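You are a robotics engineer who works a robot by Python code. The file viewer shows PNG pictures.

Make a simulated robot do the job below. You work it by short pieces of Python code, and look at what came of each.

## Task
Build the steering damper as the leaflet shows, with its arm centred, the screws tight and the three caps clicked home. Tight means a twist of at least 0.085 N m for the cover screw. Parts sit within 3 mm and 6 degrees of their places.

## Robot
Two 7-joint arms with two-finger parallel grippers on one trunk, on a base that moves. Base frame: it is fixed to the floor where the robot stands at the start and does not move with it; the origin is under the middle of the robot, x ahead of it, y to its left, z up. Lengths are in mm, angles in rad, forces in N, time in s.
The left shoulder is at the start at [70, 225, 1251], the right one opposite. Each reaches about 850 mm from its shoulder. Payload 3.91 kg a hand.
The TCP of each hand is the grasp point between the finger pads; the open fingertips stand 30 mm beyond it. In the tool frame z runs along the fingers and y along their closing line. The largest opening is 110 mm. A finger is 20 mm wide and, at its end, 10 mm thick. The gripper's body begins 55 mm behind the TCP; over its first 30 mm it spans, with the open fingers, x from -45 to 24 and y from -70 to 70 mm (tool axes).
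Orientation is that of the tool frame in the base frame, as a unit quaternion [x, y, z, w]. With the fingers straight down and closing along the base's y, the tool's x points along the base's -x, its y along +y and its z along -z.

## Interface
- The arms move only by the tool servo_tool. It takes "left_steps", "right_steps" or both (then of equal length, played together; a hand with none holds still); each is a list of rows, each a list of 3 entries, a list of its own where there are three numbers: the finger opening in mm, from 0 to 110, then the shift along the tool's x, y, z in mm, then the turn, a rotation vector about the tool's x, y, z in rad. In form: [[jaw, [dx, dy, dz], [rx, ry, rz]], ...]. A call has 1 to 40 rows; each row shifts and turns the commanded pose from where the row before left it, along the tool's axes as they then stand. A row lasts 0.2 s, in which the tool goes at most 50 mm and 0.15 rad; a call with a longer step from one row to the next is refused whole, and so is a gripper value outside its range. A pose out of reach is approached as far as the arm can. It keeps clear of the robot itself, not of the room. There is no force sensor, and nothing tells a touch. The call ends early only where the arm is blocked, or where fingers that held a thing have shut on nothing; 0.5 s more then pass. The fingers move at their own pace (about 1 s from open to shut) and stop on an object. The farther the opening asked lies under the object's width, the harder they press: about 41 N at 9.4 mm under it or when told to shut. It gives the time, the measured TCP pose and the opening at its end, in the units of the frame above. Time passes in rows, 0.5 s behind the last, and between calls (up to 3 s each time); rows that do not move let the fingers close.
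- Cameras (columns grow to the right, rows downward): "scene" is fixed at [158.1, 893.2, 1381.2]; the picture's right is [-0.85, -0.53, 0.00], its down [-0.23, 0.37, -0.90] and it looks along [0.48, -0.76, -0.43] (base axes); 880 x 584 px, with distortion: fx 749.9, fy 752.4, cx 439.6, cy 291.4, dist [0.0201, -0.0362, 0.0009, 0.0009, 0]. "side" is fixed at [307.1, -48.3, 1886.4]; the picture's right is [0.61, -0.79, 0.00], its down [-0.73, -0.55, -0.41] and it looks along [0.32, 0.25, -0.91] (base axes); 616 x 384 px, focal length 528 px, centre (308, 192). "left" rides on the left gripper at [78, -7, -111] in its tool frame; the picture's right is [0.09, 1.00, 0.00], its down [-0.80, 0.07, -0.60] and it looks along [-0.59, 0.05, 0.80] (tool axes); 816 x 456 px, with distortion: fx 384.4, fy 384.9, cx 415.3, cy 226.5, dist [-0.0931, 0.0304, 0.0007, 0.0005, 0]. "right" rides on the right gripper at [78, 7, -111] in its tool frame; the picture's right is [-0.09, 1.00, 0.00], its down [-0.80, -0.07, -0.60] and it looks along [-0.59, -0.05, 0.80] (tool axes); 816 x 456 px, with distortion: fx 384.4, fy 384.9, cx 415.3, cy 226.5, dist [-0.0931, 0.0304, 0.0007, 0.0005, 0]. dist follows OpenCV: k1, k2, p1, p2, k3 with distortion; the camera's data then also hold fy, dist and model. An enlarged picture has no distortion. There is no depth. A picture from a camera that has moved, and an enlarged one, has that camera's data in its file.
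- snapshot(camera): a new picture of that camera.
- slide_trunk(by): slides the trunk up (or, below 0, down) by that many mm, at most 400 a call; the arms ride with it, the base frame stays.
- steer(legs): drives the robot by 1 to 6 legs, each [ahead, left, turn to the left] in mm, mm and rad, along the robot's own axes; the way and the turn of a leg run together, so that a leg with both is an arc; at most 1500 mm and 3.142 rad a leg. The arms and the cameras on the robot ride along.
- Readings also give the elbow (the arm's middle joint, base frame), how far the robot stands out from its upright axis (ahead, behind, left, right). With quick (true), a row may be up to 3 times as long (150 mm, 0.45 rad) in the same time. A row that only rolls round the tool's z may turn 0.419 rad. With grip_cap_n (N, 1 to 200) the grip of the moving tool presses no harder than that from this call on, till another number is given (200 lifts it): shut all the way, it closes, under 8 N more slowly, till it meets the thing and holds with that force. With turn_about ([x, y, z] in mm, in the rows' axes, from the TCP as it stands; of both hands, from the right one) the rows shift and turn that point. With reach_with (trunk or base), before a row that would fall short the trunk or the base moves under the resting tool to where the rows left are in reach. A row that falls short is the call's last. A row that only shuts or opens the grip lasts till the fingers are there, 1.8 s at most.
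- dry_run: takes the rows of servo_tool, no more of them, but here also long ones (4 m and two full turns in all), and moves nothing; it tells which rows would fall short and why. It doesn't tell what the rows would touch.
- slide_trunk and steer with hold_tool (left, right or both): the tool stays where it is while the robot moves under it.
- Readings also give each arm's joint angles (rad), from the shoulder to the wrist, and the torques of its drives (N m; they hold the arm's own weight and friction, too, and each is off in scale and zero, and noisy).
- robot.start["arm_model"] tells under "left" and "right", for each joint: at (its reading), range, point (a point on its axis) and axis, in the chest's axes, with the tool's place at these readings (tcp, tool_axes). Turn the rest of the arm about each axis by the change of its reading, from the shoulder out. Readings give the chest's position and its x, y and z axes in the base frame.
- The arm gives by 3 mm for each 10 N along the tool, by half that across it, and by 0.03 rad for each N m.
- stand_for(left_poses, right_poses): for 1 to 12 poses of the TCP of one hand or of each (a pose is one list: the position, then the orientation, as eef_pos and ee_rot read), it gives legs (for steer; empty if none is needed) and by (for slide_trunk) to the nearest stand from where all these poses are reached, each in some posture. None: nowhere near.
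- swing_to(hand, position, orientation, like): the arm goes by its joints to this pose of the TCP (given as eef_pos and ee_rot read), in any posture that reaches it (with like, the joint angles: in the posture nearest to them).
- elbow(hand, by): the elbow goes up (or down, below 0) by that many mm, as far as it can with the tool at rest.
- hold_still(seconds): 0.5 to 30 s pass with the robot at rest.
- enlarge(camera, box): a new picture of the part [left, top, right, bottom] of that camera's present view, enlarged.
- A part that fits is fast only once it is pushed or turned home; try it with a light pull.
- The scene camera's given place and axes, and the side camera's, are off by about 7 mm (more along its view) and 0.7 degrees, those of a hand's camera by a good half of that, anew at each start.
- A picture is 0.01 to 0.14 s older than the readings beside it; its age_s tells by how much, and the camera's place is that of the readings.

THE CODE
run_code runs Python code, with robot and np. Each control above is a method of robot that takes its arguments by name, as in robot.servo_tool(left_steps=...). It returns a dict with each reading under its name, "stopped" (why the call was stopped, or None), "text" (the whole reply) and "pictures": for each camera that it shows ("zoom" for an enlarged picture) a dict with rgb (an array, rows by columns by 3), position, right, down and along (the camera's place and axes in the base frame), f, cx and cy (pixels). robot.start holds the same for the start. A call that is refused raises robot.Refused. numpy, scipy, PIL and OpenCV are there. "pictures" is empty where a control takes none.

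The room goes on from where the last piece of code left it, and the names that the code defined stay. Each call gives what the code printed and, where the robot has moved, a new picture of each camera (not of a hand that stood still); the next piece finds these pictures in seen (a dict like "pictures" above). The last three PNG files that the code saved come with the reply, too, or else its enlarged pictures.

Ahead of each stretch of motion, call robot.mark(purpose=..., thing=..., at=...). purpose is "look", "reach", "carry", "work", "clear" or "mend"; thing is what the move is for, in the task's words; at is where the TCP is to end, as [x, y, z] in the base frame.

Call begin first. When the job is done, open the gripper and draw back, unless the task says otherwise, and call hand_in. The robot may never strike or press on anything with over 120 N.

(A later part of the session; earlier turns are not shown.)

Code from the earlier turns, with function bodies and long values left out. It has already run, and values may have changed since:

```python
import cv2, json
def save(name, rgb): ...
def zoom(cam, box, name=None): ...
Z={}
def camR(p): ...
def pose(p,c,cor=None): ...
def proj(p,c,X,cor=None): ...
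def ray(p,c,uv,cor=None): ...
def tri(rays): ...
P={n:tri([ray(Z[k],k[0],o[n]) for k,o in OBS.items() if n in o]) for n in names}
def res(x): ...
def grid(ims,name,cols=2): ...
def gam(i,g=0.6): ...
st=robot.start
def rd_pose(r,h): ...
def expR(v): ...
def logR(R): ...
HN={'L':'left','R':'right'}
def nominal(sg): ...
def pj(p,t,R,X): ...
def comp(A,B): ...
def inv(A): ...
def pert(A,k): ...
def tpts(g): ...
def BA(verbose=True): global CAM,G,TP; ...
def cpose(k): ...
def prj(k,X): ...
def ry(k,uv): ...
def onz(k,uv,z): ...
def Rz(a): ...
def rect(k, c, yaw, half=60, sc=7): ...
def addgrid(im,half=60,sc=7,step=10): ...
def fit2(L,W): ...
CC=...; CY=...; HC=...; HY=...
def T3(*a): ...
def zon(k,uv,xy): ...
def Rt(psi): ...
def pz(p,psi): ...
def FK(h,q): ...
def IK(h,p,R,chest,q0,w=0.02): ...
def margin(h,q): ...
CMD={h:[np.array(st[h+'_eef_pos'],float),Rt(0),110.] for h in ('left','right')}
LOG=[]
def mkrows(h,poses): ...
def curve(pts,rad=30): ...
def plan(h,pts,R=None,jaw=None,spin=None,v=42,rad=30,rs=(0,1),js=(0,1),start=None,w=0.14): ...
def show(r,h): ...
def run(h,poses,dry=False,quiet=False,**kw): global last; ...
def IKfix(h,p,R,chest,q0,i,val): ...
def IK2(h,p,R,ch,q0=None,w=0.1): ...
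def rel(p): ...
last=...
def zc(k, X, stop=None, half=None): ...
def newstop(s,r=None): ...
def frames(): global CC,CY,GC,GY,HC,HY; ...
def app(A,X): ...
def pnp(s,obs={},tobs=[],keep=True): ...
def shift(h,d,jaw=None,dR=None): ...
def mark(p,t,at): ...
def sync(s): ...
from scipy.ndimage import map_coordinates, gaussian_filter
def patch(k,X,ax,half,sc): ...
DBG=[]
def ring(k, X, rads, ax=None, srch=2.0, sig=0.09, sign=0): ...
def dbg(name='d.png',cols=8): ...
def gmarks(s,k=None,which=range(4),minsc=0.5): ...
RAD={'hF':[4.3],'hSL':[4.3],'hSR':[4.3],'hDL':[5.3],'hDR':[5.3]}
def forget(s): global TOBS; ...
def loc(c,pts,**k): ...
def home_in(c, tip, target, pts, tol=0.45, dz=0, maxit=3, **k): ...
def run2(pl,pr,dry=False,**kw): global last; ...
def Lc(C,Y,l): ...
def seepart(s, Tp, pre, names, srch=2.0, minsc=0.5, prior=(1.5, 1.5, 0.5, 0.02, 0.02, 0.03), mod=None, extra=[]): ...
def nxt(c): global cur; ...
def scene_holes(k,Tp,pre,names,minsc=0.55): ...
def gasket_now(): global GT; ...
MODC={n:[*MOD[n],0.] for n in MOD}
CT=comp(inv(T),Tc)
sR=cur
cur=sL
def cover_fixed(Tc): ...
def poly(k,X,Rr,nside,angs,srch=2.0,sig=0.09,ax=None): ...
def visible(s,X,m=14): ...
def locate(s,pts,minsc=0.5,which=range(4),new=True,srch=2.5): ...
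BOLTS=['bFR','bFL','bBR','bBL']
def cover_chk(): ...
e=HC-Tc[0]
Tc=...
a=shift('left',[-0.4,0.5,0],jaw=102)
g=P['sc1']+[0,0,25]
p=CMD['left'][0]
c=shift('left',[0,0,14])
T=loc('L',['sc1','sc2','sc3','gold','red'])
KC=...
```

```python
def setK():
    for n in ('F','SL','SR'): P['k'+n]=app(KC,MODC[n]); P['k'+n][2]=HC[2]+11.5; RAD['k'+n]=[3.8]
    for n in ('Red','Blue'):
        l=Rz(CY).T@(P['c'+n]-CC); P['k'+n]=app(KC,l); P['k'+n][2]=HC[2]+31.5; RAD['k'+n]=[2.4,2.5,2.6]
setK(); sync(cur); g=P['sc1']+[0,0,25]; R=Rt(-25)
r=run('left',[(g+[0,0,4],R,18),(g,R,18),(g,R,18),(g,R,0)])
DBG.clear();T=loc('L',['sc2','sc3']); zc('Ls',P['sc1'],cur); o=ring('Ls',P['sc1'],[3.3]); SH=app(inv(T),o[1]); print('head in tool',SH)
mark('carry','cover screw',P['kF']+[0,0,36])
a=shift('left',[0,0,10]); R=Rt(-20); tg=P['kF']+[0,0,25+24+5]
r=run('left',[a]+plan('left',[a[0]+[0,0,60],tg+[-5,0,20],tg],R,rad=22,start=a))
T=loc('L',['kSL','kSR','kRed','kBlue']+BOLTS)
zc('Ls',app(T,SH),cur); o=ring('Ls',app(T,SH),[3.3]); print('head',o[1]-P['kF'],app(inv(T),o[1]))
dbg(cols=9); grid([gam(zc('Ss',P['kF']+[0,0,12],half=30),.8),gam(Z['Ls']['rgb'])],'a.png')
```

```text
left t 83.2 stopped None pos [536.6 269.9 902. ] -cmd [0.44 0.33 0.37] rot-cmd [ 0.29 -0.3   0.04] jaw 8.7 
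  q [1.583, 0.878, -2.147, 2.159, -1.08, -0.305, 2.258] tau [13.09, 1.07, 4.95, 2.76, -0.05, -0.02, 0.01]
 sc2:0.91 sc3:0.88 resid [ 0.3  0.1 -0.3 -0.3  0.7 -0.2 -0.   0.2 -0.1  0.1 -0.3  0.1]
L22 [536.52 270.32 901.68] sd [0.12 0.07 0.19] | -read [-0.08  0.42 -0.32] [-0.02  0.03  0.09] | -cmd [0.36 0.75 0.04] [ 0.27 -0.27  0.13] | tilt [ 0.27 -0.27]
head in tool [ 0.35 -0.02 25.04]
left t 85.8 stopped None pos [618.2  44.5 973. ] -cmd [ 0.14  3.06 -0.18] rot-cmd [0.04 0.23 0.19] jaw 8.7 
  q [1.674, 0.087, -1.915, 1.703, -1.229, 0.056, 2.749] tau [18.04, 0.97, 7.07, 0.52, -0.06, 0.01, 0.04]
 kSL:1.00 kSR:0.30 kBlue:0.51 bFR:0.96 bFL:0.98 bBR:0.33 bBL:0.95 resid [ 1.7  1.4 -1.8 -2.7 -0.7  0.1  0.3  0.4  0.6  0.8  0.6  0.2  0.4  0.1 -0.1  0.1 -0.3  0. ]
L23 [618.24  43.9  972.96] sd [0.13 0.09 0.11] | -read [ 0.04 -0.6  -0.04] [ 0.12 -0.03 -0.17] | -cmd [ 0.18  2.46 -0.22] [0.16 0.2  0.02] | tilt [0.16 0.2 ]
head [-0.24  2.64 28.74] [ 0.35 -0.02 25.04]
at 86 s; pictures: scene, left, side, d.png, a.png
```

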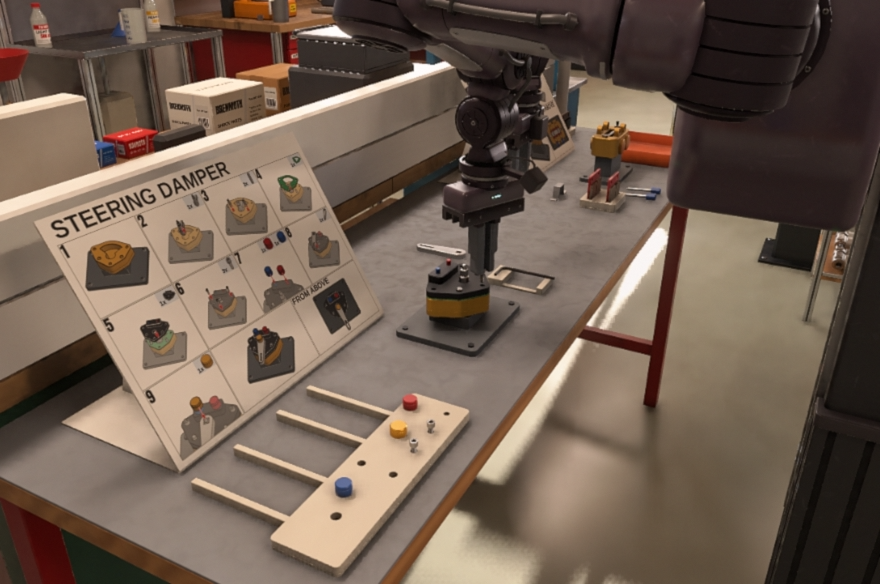

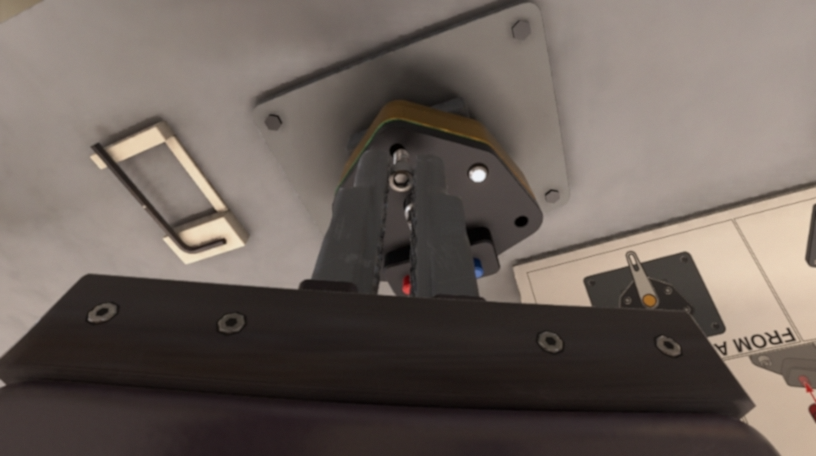

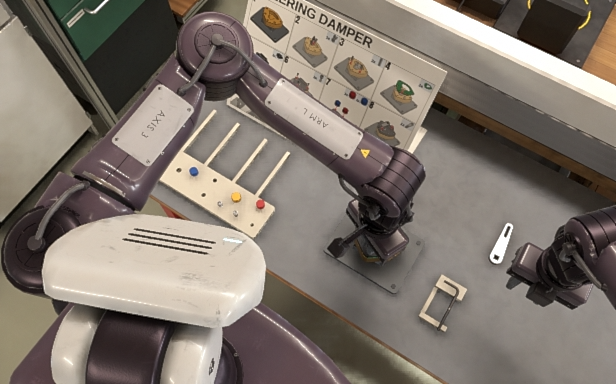

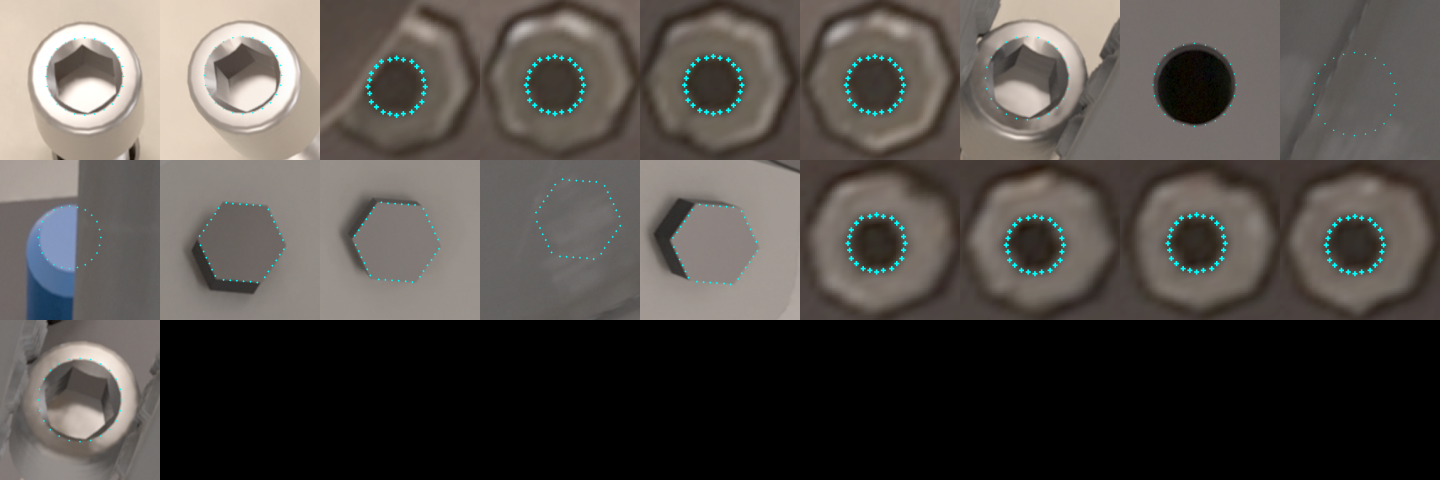

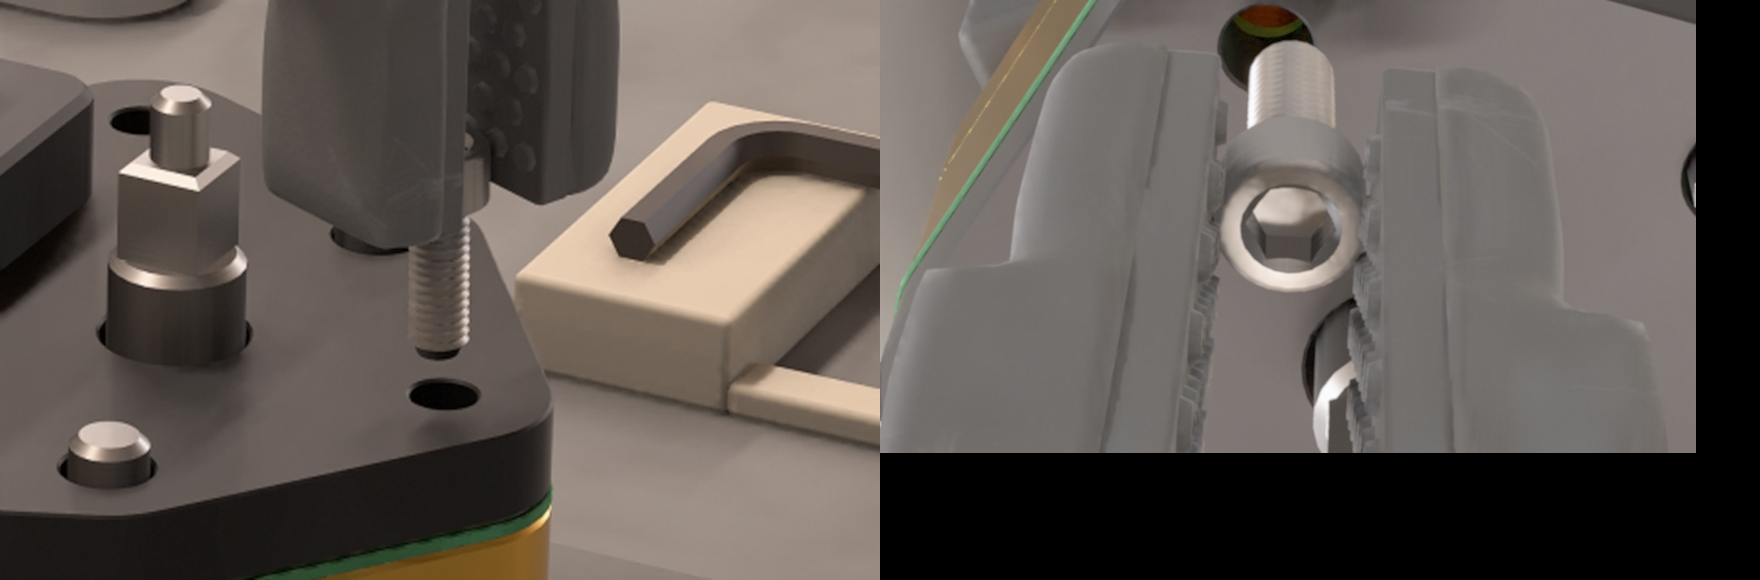

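```python
print(np.array(zon('Ss',(438,350),o[1])),o[1])
sync(cur); LM=['kSL','kSR']+BOLTS; tip=SH+[0,0,23]
T,e=home_in('L',tip,P['kF']+[0,0,2.0],LM,tol=0.8)
if np.hypot(*e[:2])<0.8:
    sync(cur); p,R,j=CMD['left']; gap=app(T,SH)[2]-6-P['kF'][2]; D=gap-2.5; e2=(P['hF']-P['kF'])*0.6
    r=run('left',[(p+[e[0]+f*e2[0],e[1]+f*e2[1],-d],R,0) for f,d in ((0,1.5),(0,4),(0,7),(.5,10),(1,D-4),(1,D-2),(1,D))])
    T=loc('L',LM); zc('Ls',app(T,SH),cur); o=ring('Ls',app(T,SH),[3.3]); print('head',o[1]-P['kF'],app(inv(T),o[1]))
DBG.clear(); save('a.png',gam(zc('Ss',P['kF']+[0,0,12],half=30),.8)[150:500,200:700])
```

```text
[925.16  -0.46] [617.82  44.08 947.92]
 kSL:1.00 kSR:0.31 bFR:0.96 bFL:0.97 bBR:0.29 bBL:0.95 resid [ 0.7  0.6 -0.5 -0.6 -0.4  0.2 -0.1  0.   0.4 -0.2  0.1 -0.1 -0.2 -0.1 -0.3 -0.3]
L24 [618.04  40.63 969.34] sd [0.14 0.11 0.12] | -read [0.24 0.33 1.04] [-0.08 -0.02 -0.09] | -cmd [-0.52 -0.57  0.12] [ 0.02 -0.04 -0.04] | tilt [0.18 0.16]
  left over [ 0.49  0.55 -0.12]
left t 88.3 stopped None pos [618.9  40.1 954.4] -cmd [ 0.3  -0.76  1.68] rot-cmd [0.08 0.02 0.09] jaw 8.7 
  q [1.637, 0.068, -1.939, 1.667, -1.204, 0.03, 2.731] tau [16.61, 1.76, 5.96, 0.53, -0.16, -0.28, -0.01]
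 kSL:0.99 bFR:0.95 bFL:0.98 bBR:0.26 bBL:0.96 resid [ 0.4 -0.5 -0.5 -0.4  0.   0.6 -0.   0.3  0.4 -0.1  0.3 -0.1 -0.1  0.2 -0.4 -0. ]
L25 [619.06  40.71 954.33] sd [0.12 0.1  0.11] | -read [ 0.16  0.61 -0.07] [-0.04 -0.02 -0.11] | -cmd [ 0.47 -0.15  1.6 ] [ 0.04  0.   -0.02] | tilt [0.22 0.16]
head [-0.1  -0.33 10.1 ] [ 1.08 -0.07 25.05]
at 88 s; pictures: scene, left, side, a.png
```

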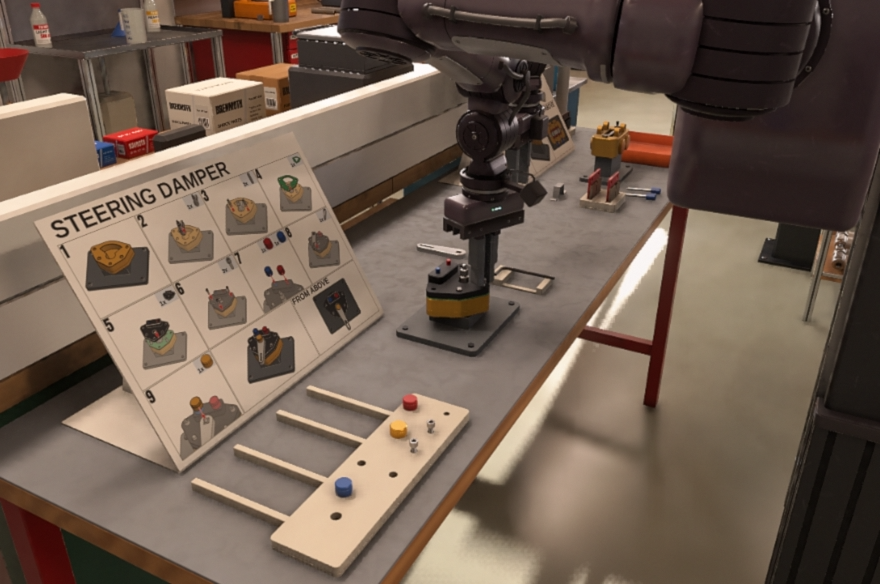

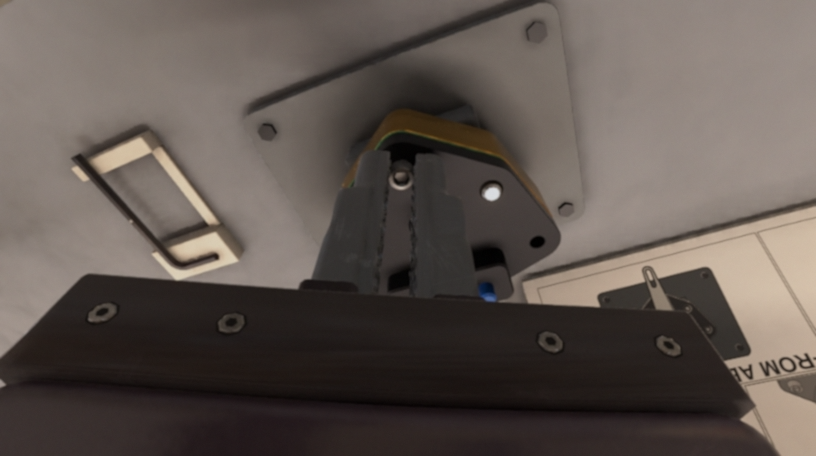

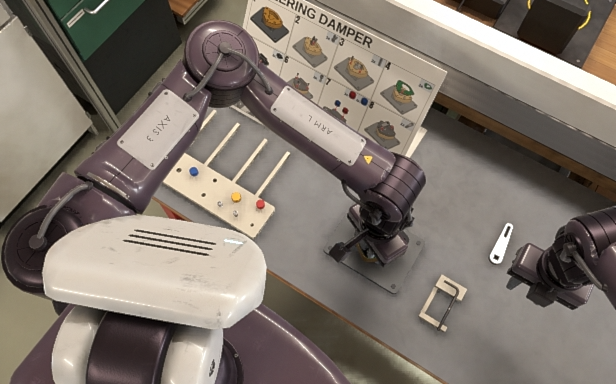

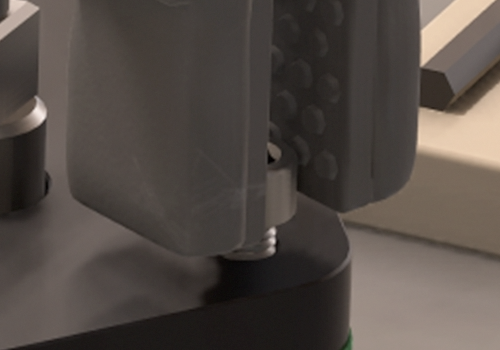

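```python
def roll(h,deg,jaw,about=None,step=0.40,pre=[],post=[],quiet=False):
    # deg>0: clockwise seen from above (about the tool's +z)
    global last
    a=np.radians(deg); n=int(np.ceil(abs(a)/step)); rows=[[float(j),[0,0,0],[0,0,0]] for j in pre]+[[float(jaw),[0,0,0],[0,0,float(a/n)]]]*n+[[float(j),[0,0,0],[0,0,0]] for j in post]
    kw={} if about is None else dict(turn_about=[float(v) for v in about])
    r=robot.servo_tool(**{h+'_steps':rows},**kw); last=r
    p,R,_=CMD[h]; R2=R@Rz(a); ab=np.zeros(3) if about is None else np.asarray(about,float)
    CMD[h]=[p+R@ab-R2@ab,R2,(post[-1] if post else jaw)]
    if r['stopped']: print(r['text'])
    if not quiet: show(r,h)
    return r
def head(T,n,guess=None):
    X=app(T,SH if guess is None else guess); zc('Ls',X,cur); o=ring('Ls',X,[3.3]); print('  head',o[1]-P[n],'in tool',app(inv(T),o[1]),round(o[3],2)); return o[1]
mark('work','cover screw',CMD['left'][0])
DBG.clear(); head(T,'kF')
r=roll('left',318,0,about=[0.8,0,0])
T=loc('L',LM); DBG[1:]=[]; head(T,'kF'); dbg()
```

```text
head [-0.1  -0.33 10.1 ] in tool [ 1.08 -0.07 25.05] 0.85
left t 91.6 stopped None pos [619.7  40.8 953.9] -cmd [ 1.11 -0.64  1.18] rot-cmd [-0.03 -0.37 -0.08] jaw 8.6 
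  q [1.997, -0.145, -2.327, 1.751, -0.71, 0.279, -2.559] tau [16.99, 3.55, 4.35, -0.82, -0.08, 0.03, 0.02]
 kSL:0.26 kSR:0.96 bFR:0.98 bFL:0.98 bBR:0.96 bBL:0.27 resid [ 0.7 -0.5 -0.2  0.1  0.2  0.4 -0.9 -0. ]
L26 [618.76  41.67 953.35] sd [0.18 0.15 0.14] | -read [-0.94  0.87 -0.55] [-0.04 -0.03 -0.13] | -cmd [0.17 0.23 0.63] [-0.07 -0.39 -0.22] | tilt [ 0.12 -0.23]
  head [-0.22 -0.21  9.13] in tool [ 1.13 -0.08 25.04] 0.89
at 92 s; pictures: scene, left, side, d.png
```

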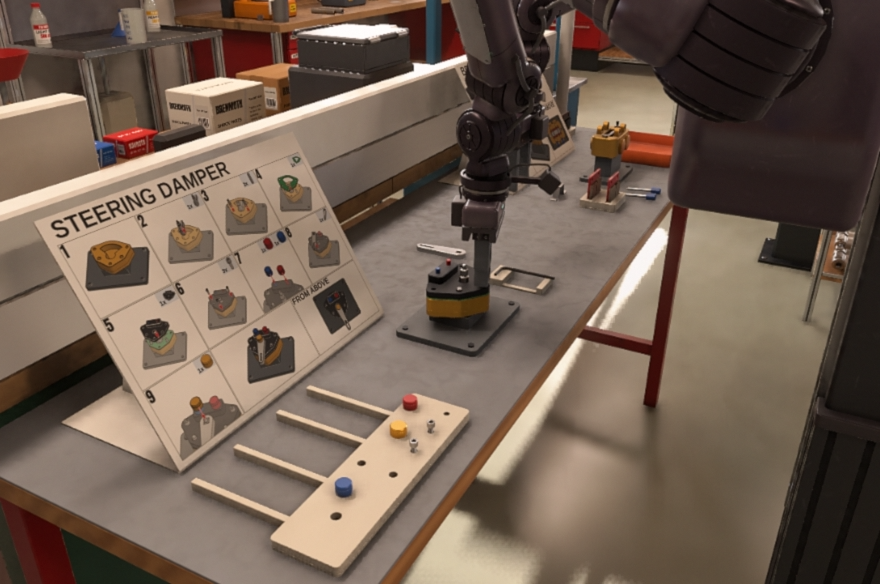

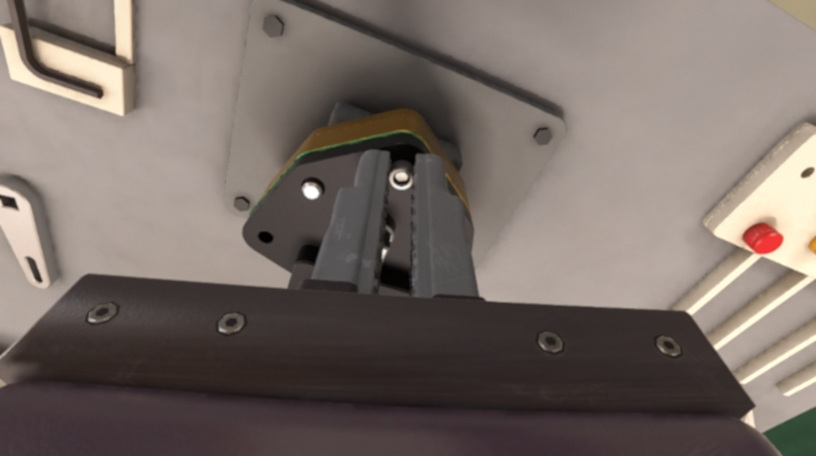

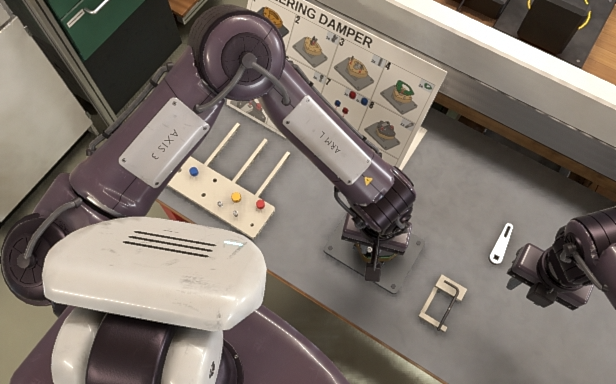

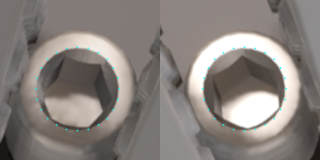

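```python
def seq(h,items,about=(0,0,0),quiet=True,step=0.41,**kw):
    # items: ('j',opening) | ('r',degrees clockwise) | ('s',world shift)
    global last
    p,R,j=CMD[h]; ab=np.asarray(about,float); rows=[]
    for kind,v in items:
        if kind=='j': j=v; rows.append([float(j),[0,0,0],[0,0,0]])
        elif kind=='s': rows.append([float(j),[float(x) for x in R.T@np.asarray(v,float)],[0,0,0]]); p=p+v
        else:
            a=np.radians(v); n=int(np.ceil(abs(a)/step)); rows+=[[float(j),[0,0,0],[0,0,float(a/n)]]]*n; R2=R@Rz(a); p=p+R@ab-R2@ab; R=R2
    if ab.any(): kw['turn_about']=[float(x) for x in ab]
    r=robot.servo_tool(**{h+'_steps':rows},**kw); last=r; CMD[h]=[p,R,j]
    if r['stopped']: print(r['text']); raise RuntimeError('stopped')
    if not quiet: show(r,h)
    return r
import io,contextlib
def qloc(c,pts,**k):
    f=io.StringIO()
    with contextlib.redirect_stdout(f): T=loc(c,pts,**k)
    print(f.getvalue().strip().split('\n')[-1]); DBG.clear(); return T
def head_z(n,zg):
    # head top over the hole's axis: height above the cover, and the side error of the sight line
    X=P['h'+n].copy(); X[2]=P['k'+n][2]+zg; zc('Ls',X,cur); o=ring('Ls',X,[3.3]); DBG.pop(); z,lat=zon('Ls',o[0],X)
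    a=poly('Ls',o[1]-[0,0,0.3],3.05,6,np.arange(0,60,2),srch=0.3); HX.append(DBG.pop())
    print(f'  head top {z-P["k"+n][2]:.2f} side {lat:.2f} score {o[3]:.2f} hex {a[2]} ({a[3]:.2f})'); return o[1]
HX=[]
r=seq('left',[('s',np.array([0,0,0.7])),('j',15),('r',-318)],about=[0.8,0,0])
hz=9.1
for i in range(3):
    T=qloc('L',LM); X=head_z('F',hz); e=X-app(T,[0,0,25.2]); print('  corr',e)
    if np.abs(e).max()>2.2: break
    r=seq('left',[('s',e),('j',0),('r',325),('j',15),('r',-325)]); hz-=325/360
T=qloc('L',LM); X=head_z('F',hz); print(hz,last['t'],last['left_joint angles'])
DBG[:]=HX;dbg(); save('a.png',gam(zc('Ss',P['kF']+[0,0,12],half=30),.8)[150:500,200:700])
```

```text
L27 [619.31  40.88 953.68] sd [0.12 0.1  0.11] | -read [0.21 1.18 0.38] [ 0.06  0.09 -0.03] | -cmd [0.71 0.01 0.26] [-0.01 -0.09  0.06] | tilt [0.17 0.07]
  head top 8.72 side 0.14 score 0.88 hex 6 (0.55)
  corr [-1.25  0.16 -0.2 ]
L28 [618.23  42.26 953.85] sd [0.12 0.1  0.11] | -read [0.03 0.86 0.75] [-0.02 -0.1   0.05] | -cmd [0.89 1.24 0.63] [-0.05 -0.06 -0.08] | tilt [0.13 0.11]
  head top 7.59 side 0.19 score 0.90 hex 40 (0.50)
  corr [-0.27 -1.11 -1.28]
L29 [617.57  41.04 951.68] sd [0.12 0.09 0.11] | -read [-0.33  0.54  0.58] [ 0.04 -0.07 -0.04] | -cmd [ 0.5   1.12 -0.26] [-0.05 -0.36  0.17] | tilt [ 0.13 -0.2 ]
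  head top 6.85 side -0.03 score 0.90 hex 14 (0.48)
  corr [ 0.26 -0.13 -0.  ]
L30 [618.45  40.31 952.55] sd [0.12 0.1  0.11] | -read [ 0.85  0.91 -0.05] [-0.04 -0.11  0.  ] | -cmd [1.12 0.53 0.61] [ 0.13 -0.22  0.32] | tilt [ 0.32 -0.06]
  head top 5.70 side 0.19 score 0.85 hex 48 (0.59)
6.391666666666666 118.0 [1.557, 0.089, -1.85, 1.649, -1.297, -0.04, 2.704]
at 118 s; pictures: scene, left, side, d.png, a.png
```

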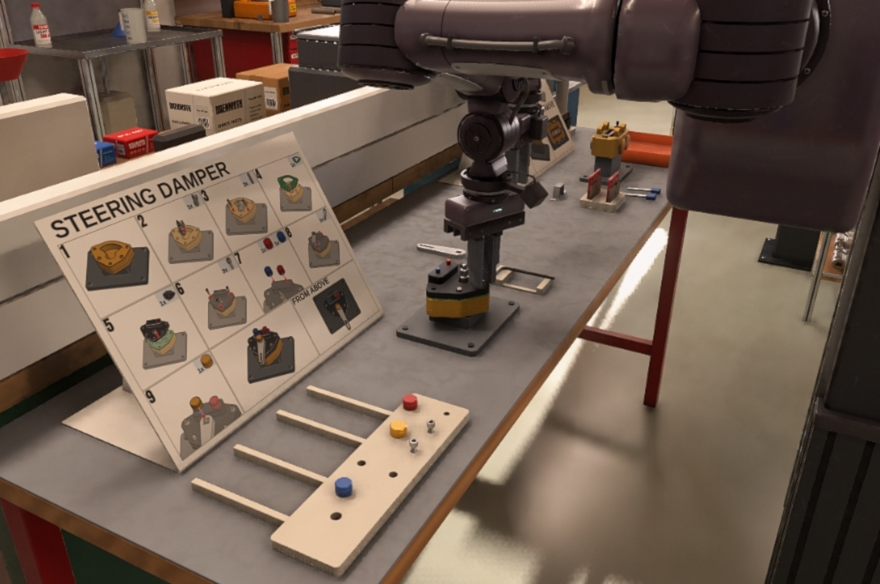

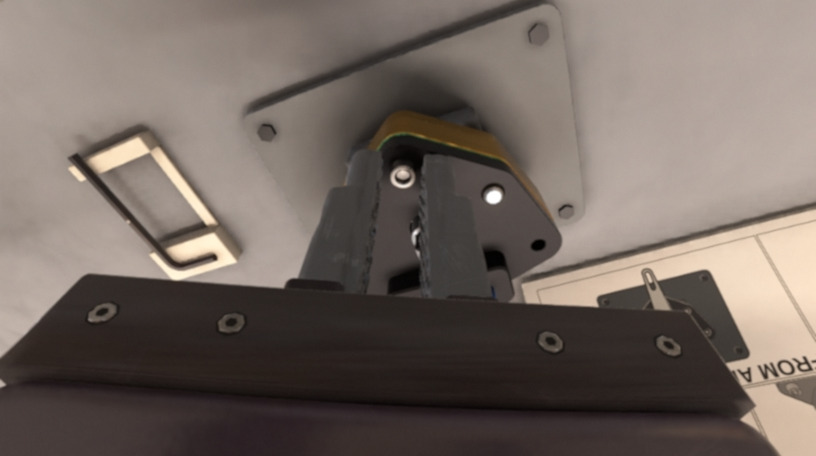

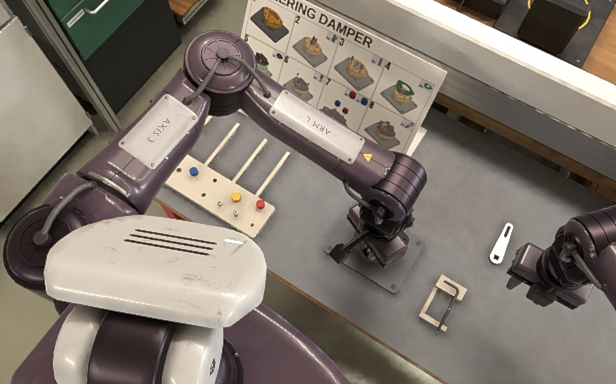

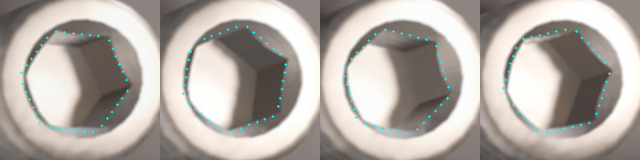

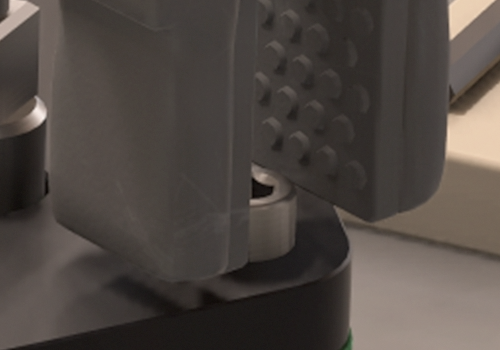

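```python
def hexang(n,T,zg=6.1):
    X=P['h'+n].copy(); X[2]=P['k'+n][2]+zg; zc('Ls',X,cur); o=ring('Ls',X,[3.3],srch=3); DBG.pop()
    a=poly('Ls',o[1]-[0,0,0.3],3.05,6,np.arange(0,60,2),srch=0.3); HX.append(DBG.pop()); return a[2],round(a[3],2)
HX.clear()
e=X-app(T,[0,0,25.2]); print(e,last['left_joint torques'])
for i in range(7):
    r=seq('left',([('s',e),('j',0)] if i==0 else [])+[('r',45)])
    T=nxt('L'); print(45*(i+1),r['left_joint torques'],r['left_gripper_width'],np.degrees(logR(T[1]@CMD['left'][1].T)),T[0]-CMD['left'][0],hexang('F',T))
    if abs(r['left_joint torques'][6]-0.04)>0.15: break
DBG[:]=HX;dbg()
```

```text
[-0.6   0.76 -1.78] [17.78, 0.26, 7.24, 0.99, -0.15, 0.13, 0.04]
45 [16.93, 0.18, 6.81, 0.56, 0.47, 0.26, 0.02] 8.3 [-0.05 -0.38 -0.49] [ 0.57  0.75 -0.06] (np.int64(6), np.float64(0.54))
90 [16.59, 0.54, 6.71, 0.54, 0.46, 0.39, 0.05] 8.3 [ 0.2  -0.31 -0.09] [1.97 0.45 0.44] (np.int64(20), np.float64(0.5))
135 [15.62, 0.97, 6.06, 1.04, 0.47, 0.49, -0.01] 8.3 [ 0.   -0.47 -0.03] [2.87 1.05 0.24] (np.int64(36), np.float64(0.49))
180 [15.28, 2.01, 4.73, -0.33, 0.07, 0.35, -0.08] 8.6 [ 0.02 -0.31 -0.02] [ 1.07  0.15 -0.36] (np.int64(4), np.float64(0.42))
225 [15.9, 2.48, 5.79, -0.38, 0.83, 0.19, -0.08] 8.3 [ 0.3  -0.47  0.34] [2.17 0.05 0.14] (np.int64(2), np.float64(0.5))
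270 [15.97, 3.01, 4.96, 0.28, 0.12, 0.43, -0.03] 8.7 [ 0.08 -0.54 -0.03] [ 0.97 -1.25  0.74] (np.int64(56), np.float64(0.6))
315 [15.29, 2.95, 5.58, -0.63, 0.36, 0.28, -0.07] 8.9 [ 0.29 -0.18  0.2 ] [ 1.17 -0.85  0.54] (np.int64(58), np.float64(0.47))
at 124 s; pictures: scene, left, side, d.png
```

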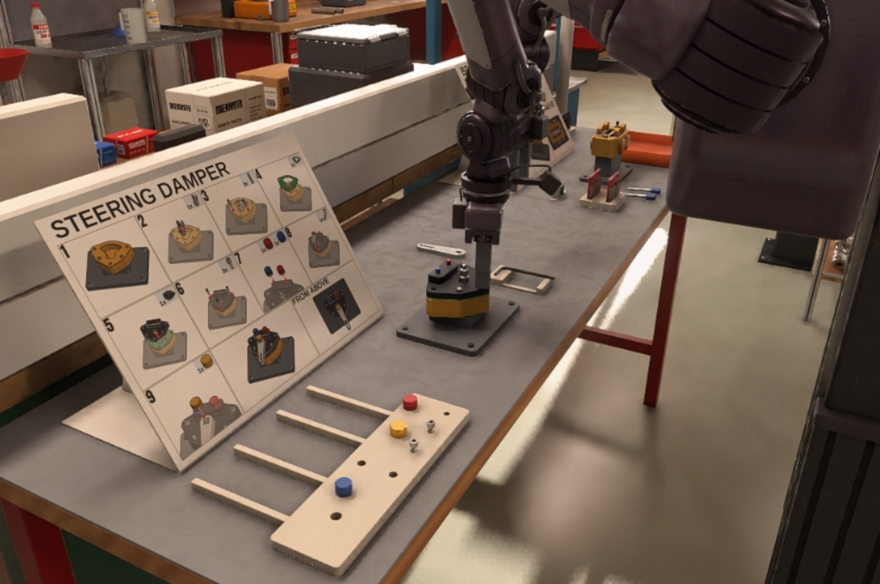

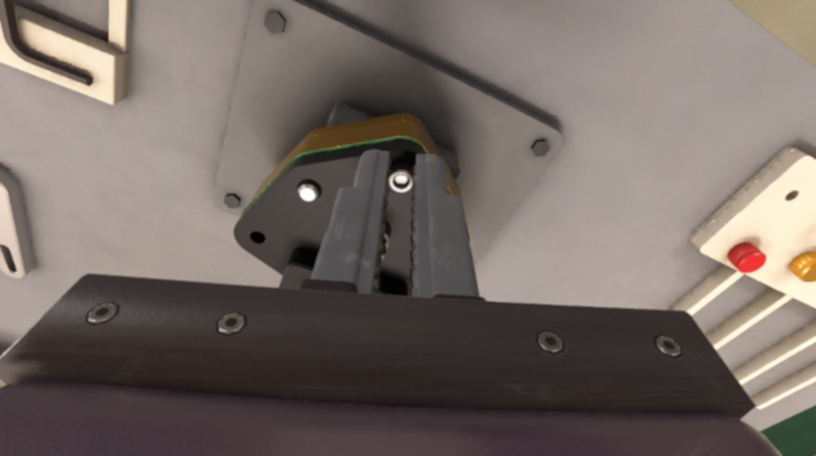

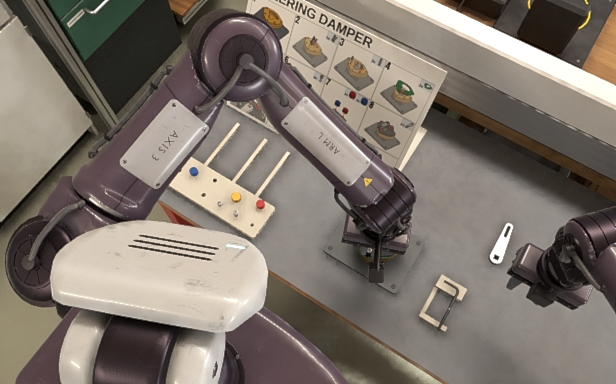

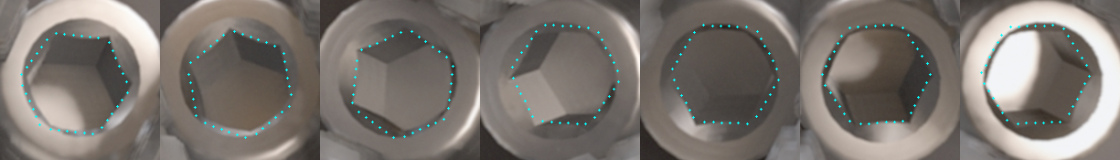

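```python
r=robot.snapshot(camera='side'); print([k for k in r if k!='pictures'][:6], r.get('left_joint torques'), r.get('t'))
for i in range(6):
    r=robot.snapshot(camera='side'); print(r.get('t'),r.get('left_joint torques'))
r=robot.dry_run(left_steps=[[0,[0,0,0],[0,0,0]]]); print(r.get('t'),r.get('left_joint torques'))
save('d.png',np.zeros((8,8,3),np.uint8))
```

```text
['stopped', 'text', 'taken'] None None
None None
None None
None None
None None
None None
None None
None None
at 124 s; pictures: scene, side, d.png
```

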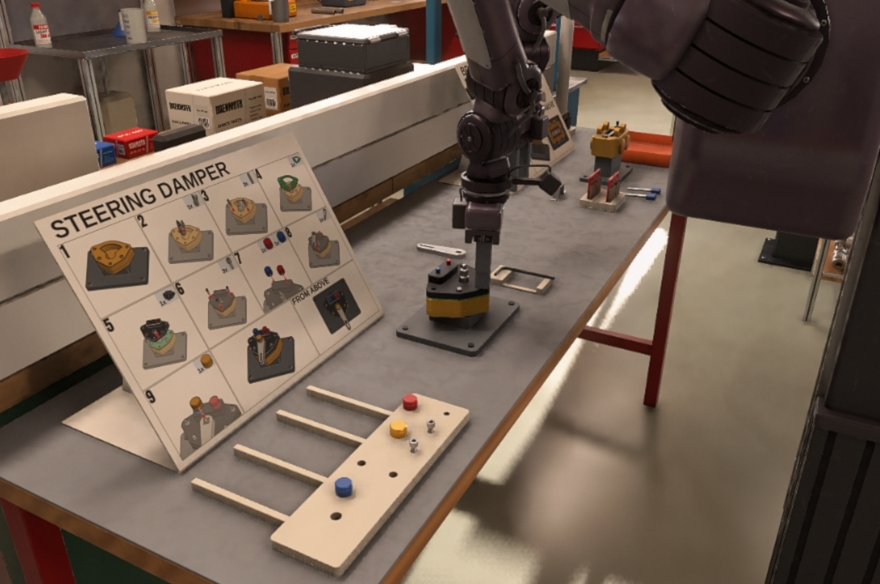

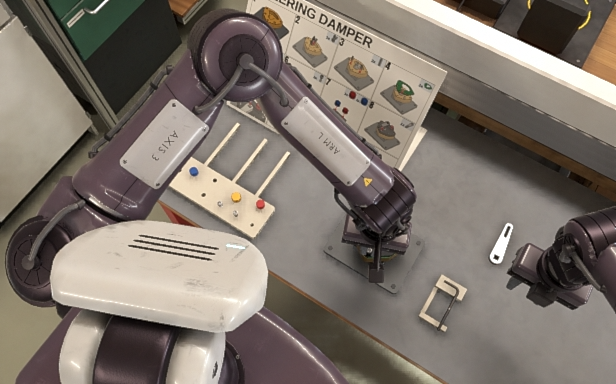

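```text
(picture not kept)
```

```python
def tau7(h,n=6):
    v=[robot.hold_still(seconds=0.5)[h+'_joint torques'] for i in range(n)]; v=np.array(v); print(' tau7',v[:,6],'mean',v.mean(0).round(3)); return v[:,6].mean()
tau7('left',6)
b=[l[2]['left_joint torques'][6] for l in LOG]; print(np.mean(b),np.std(b),len(b))
```

```text
tau7 [0.07 0.04 0.05 0.05 0.05 0.06] mean [15.65  2.65  5.57 -0.73  0.64  0.18  0.05]
0.043055555555555555 0.025907897170601654 36
at 127 s; pictures: scene, side
```

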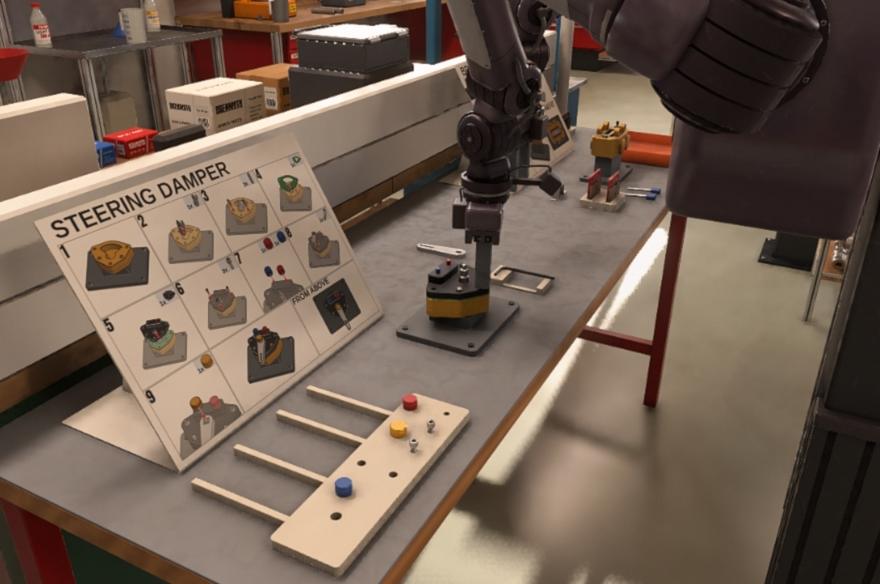

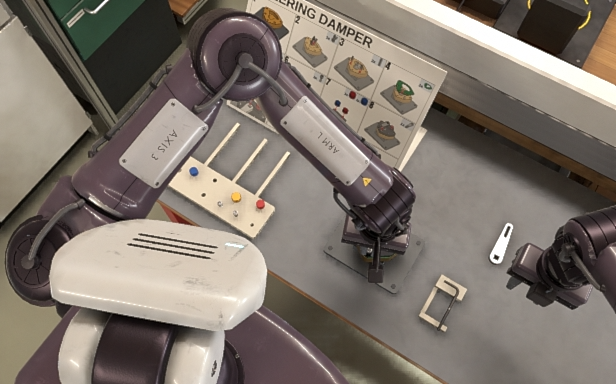

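```python
last=robot.hold_still(seconds=0.5); t0=np.array(last['left_joint torques'])
T0=qloc('L',LM); head(T0,'kF')
r=seq('left',[('s',np.array([0,0,4.5])),('s',np.array([0,0,4.5]))],quiet=False)
T1=qloc('L',LM); head(T1,'kF'); print(T1[0]-T0[0])
def force(h,r,t0):
    q=np.array(r[h+'_joint angles']); (t,_),pts,ax=FK(h,q); J=np.cross(ax,t+[0,0,-28]-pts); w=np.array([1,1,1,1,4,4,4])
    return Rz(0.0826)@np.linalg.lstsq(J*w[:,None],(np.array(r[h+'_joint torques'])-t0)*w,rcond=None)[0]
print('force',force('left',r,t0)); dbg()
```

```text
L38 [617.67  41.24 950.37] sd [0.17 0.15 0.14] | -read [-0.13  1.44 -0.33] [-0.09 -0.   -0.06] | -cmd [0.94 0.7  0.21] [-0.12 -0.36  0.02] | tilt [ 0.07 -0.2 ]
  head [-0.27 -0.23  6.15] in tool [-0.01 -0.07 25.04] 0.91
left t 128.7 stopped None pos [617.9  40.8 949.8] -cmd [ 1.17  0.25 -9.36] rot-cmd [-0.07 -0.14  0.09] jaw 8.6 
  q [1.997, -0.12, -2.292, 1.77, -0.747, 0.274, -2.506] tau [27.03, 5.56, 9.96, -2.36, 0.09, 0.31, 0.04]
L39 [617.71  41.12 950.34] sd [0.17 0.15 0.14] | -read [-0.19  0.32  0.54] [-0.04 -0.09 -0.05] | -cmd [ 0.98  0.58 -8.81] [-0.12 -0.22  0.04] | tilt [ 0.07 -0.06]
  head [-0.28 -0.35  6.12] in tool [-0.01 -0.07 25.04] 0.91
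[ 0.05 -0.12 -0.03]
force [-0.    0.    0.03]
at 129 s; pictures: scene, side, d.png
```

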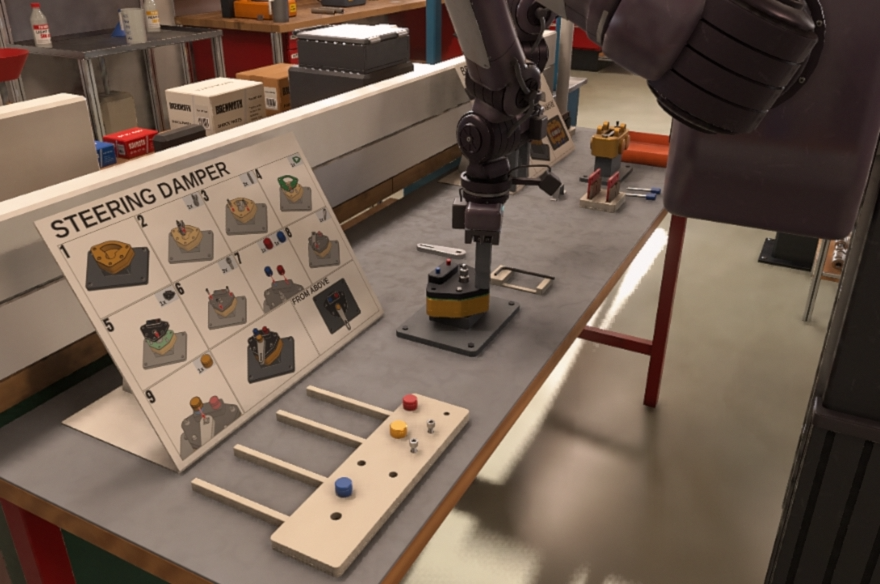

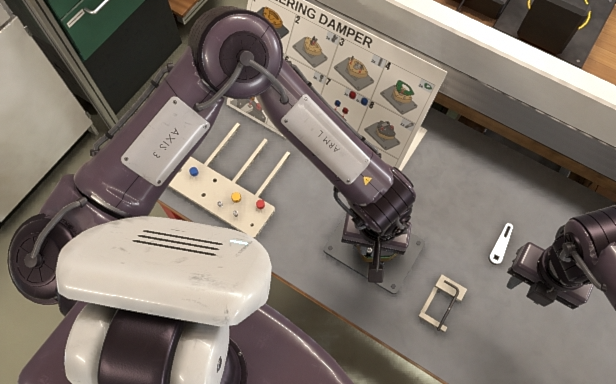

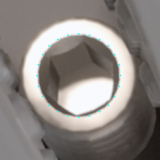

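```python
def clearance(side,th,ex,gap):
    # th: tool yaw against (cover yaw - 90), degrees; ex: head's x in the tool
    u=np.linspace(0,1,30); pts=[]
    for sg in (1,-1):
        c=np.array([[-10,gap/2],[10,gap/2],[10,gap/2+10],[-10,gap/2+10],[-10,gap/2]])*[1,sg]
        for a,b in zip(c,c[1:]): pts.append(a+(b-a)*u[:,None])
    q=np.concatenate(pts)-[ex,0]; w=q@Rt(th-90)[:2,:2].T+[26,45*side]
    d=np.abs(w-[33.5,0])-[11.5-4,29-4]
    return (np.linalg.norm(np.maximum(d,0),axis=1)+np.minimum(d.max(1),0)-4).min()
for side in (1,-1):
    for ex in (6,7):
        ok=[t for t in range(-100,101) if clearance(side,t,-ex*side,13)>0.9]; print(side,ex,min(ok),max(ok),len(ok))
r=seq('left',[('s',np.array([0.5,0.3,-8.0])),('j',18)])
mark('clear','cover screw',CMD['left'][0]+[0,0,45])
r=seq('left',[('r',-270)])
sync(cur); CMD['left']=[*rd_pose(r,'left'),18]; T=qloc('L',LM); sync(cur)
R=Rt(-40); g=P['sc2']+[0,0,25]-R@[6.8,0,0]; mark('reach','cover screw',g); p=CMD['left'][0]; c=shift('left',[-2,0,12])
r=run('left',[c]+plan('left',[p+[-10,10,42],g+[0,0,60],g+[0,-1.5,9]],R,rs=(.05,.85),rad=22,start=c))
T=qloc('L',['sc2','sc3','gold','red']); print(app(inv(T),P['sc2'])); save('a.png',gam(zc('Tc',HC+[0,0,15],half=45)))
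```

```text
1 6 -49 64 114
1 7 -53 68 122
-1 6 -64 49 114
-1 7 -68 53 122
L40 [617.43  40.74 952.57] sd [0.22 0.12 0.2 ] | -read [-0.57  1.14  0.37] [ 0.01 -0.05 -0.02] | -cmd [-0.57  1.14  0.37] [ 0.01 -0.05 -0.02] | tilt [ 0.17 -0.01]
left t 135.9 stopped None pos [539.8 303.5 909.4] -cmd [ 1.67 -0.12 -1.26] rot-cmd [-0.04 -0.11 -0.24] jaw 17.9 
  q [1.646, 0.993, -2.182, 2.164, -1.082, -0.264, 1.88] tau [12.59, 0.23, 5.62, 2.11, -0.05, -0.03, 0.06]
L41 [539.92 303.51 909.59] sd [0.1  0.05 0.14] | -read [0.12 0.01 0.19] [ 0.16  0.13 -0.06] | -cmd [ 1.8  -0.12 -1.07] [ 0.12  0.02 -0.3 ] | tilt [0.12 0.02]
[ 9.16 -0.01 32.95]
at 136 s; pictures: scene, left, side, a.png
```

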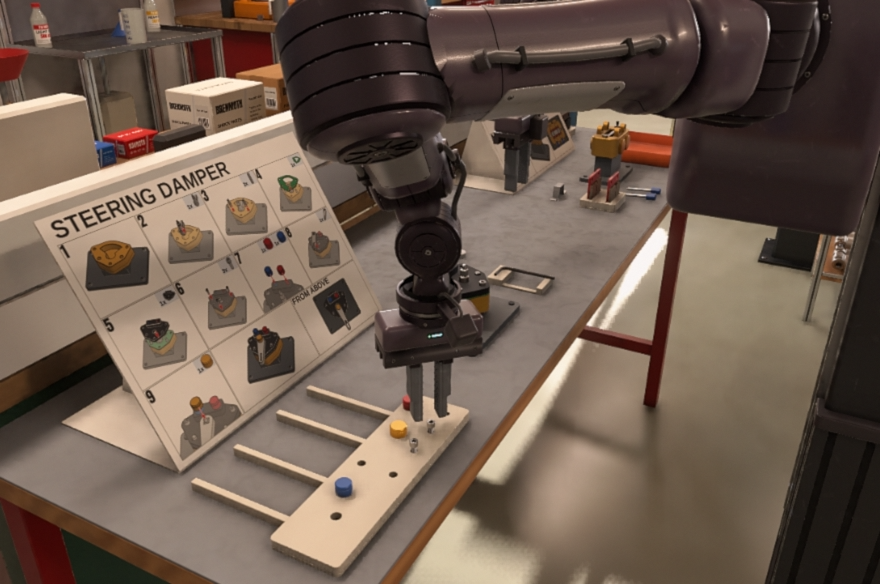

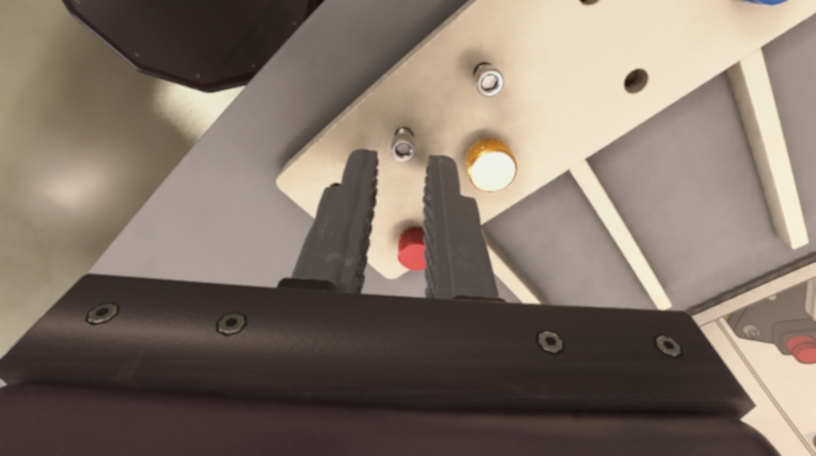

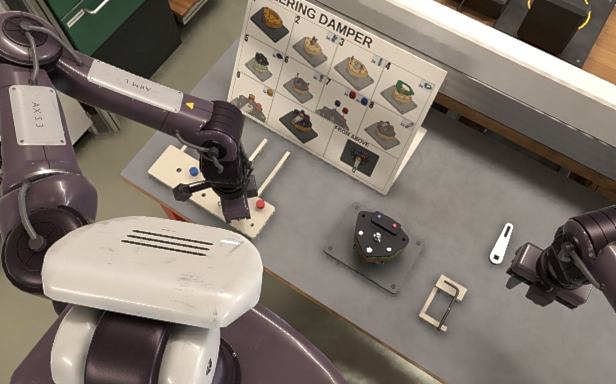

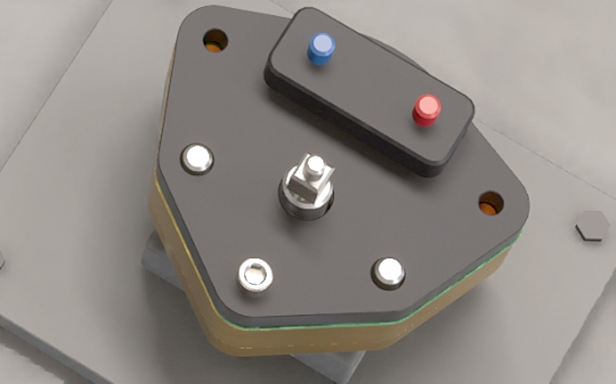

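```python
KC=seepart(cur,KC,'c',[],extra=scene_holes('Tc',KC,'c',['SL','SR']),prior=(1,1,.01,.0002,.0002,.02)); print('cover',KC[0]-HC,np.degrees(logR(KC[1]@Rz(-HY)))); setK()
def fetch_screw(sc,n,ex,psi,others):
    global SH
    sync(cur); R=Rt(-40); g=P[sc]+[0,0,25]-R@[ex,0,0]
    r=run('left',[(g+[0,0,4],R,18),(g,R,18),(g,R,18),(g,R,0)],quiet=True); print(r['left_gripper_width'])
    T=qloc('L',others); zc('Ls',P[sc],cur); o=ring('Ls',P[sc],[3.3]); SH=app(inv(T),o[1]); print('head in tool',SH)
    R=Rt(psi); tg=P['k'+n]+[0,0,23+4.5]-R@SH; mark('carry','cover screw',tg-[0,0,17.5]); tg=tg+[0.5,-1,0]
    a=shift('left',[0,0,10])
    r=run('left',[a]+plan('left',[a[0]+[0,0,75],tg+[0,0,40],tg],R,rad=22,start=a),quiet=True)
    T=qloc('L',LM); head(T,'k'+n)
    save('a.png',gam(zc('Ss',P['k'+n]+[0,0,12],half=30),.8)[50:500,150:750]); dbg(); return T
LM=['kSL','kRed','kBlue']+BOLTS
T=fetch_screw('sc2','SR',6.8,-34,['sc3'])
```

```text
part resid [ 0. -0. -0.  0.] shift [ 0.04 -0.12  0.  ] [-0.   -0.    0.06]
cover [-0.02  0.18 11.54] [ 0.11  0.   -0.33]
8.8
L42 [538.04 304.89 901.69] sd [0.13 0.09 0.23] | -read [ 0.54  0.19 -0.61] [ 0.01 -0.03 -0.02] | -cmd [-0.09 -0.24  0.03] [-0.1   0.01  0.35] | tilt [-0.1   0.01]
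head in tool [ 6.88 -0.12 25.02]
L43 [682.24  -1.77 973.56] sd [0.09 0.07 0.13] | -read [-1.06  0.63  1.46] [-0.33  0.22 -0.74] | -cmd [-1.35  2.36  1.86] [-0.47  0.15 -0.71] | tilt [-0.47  0.15]
  head [-0.92  1.27 29.34] in tool [ 6.95 -0.1  25.02] 0.91
at 141 s; pictures: scene, left, side, a.png, d.png
```

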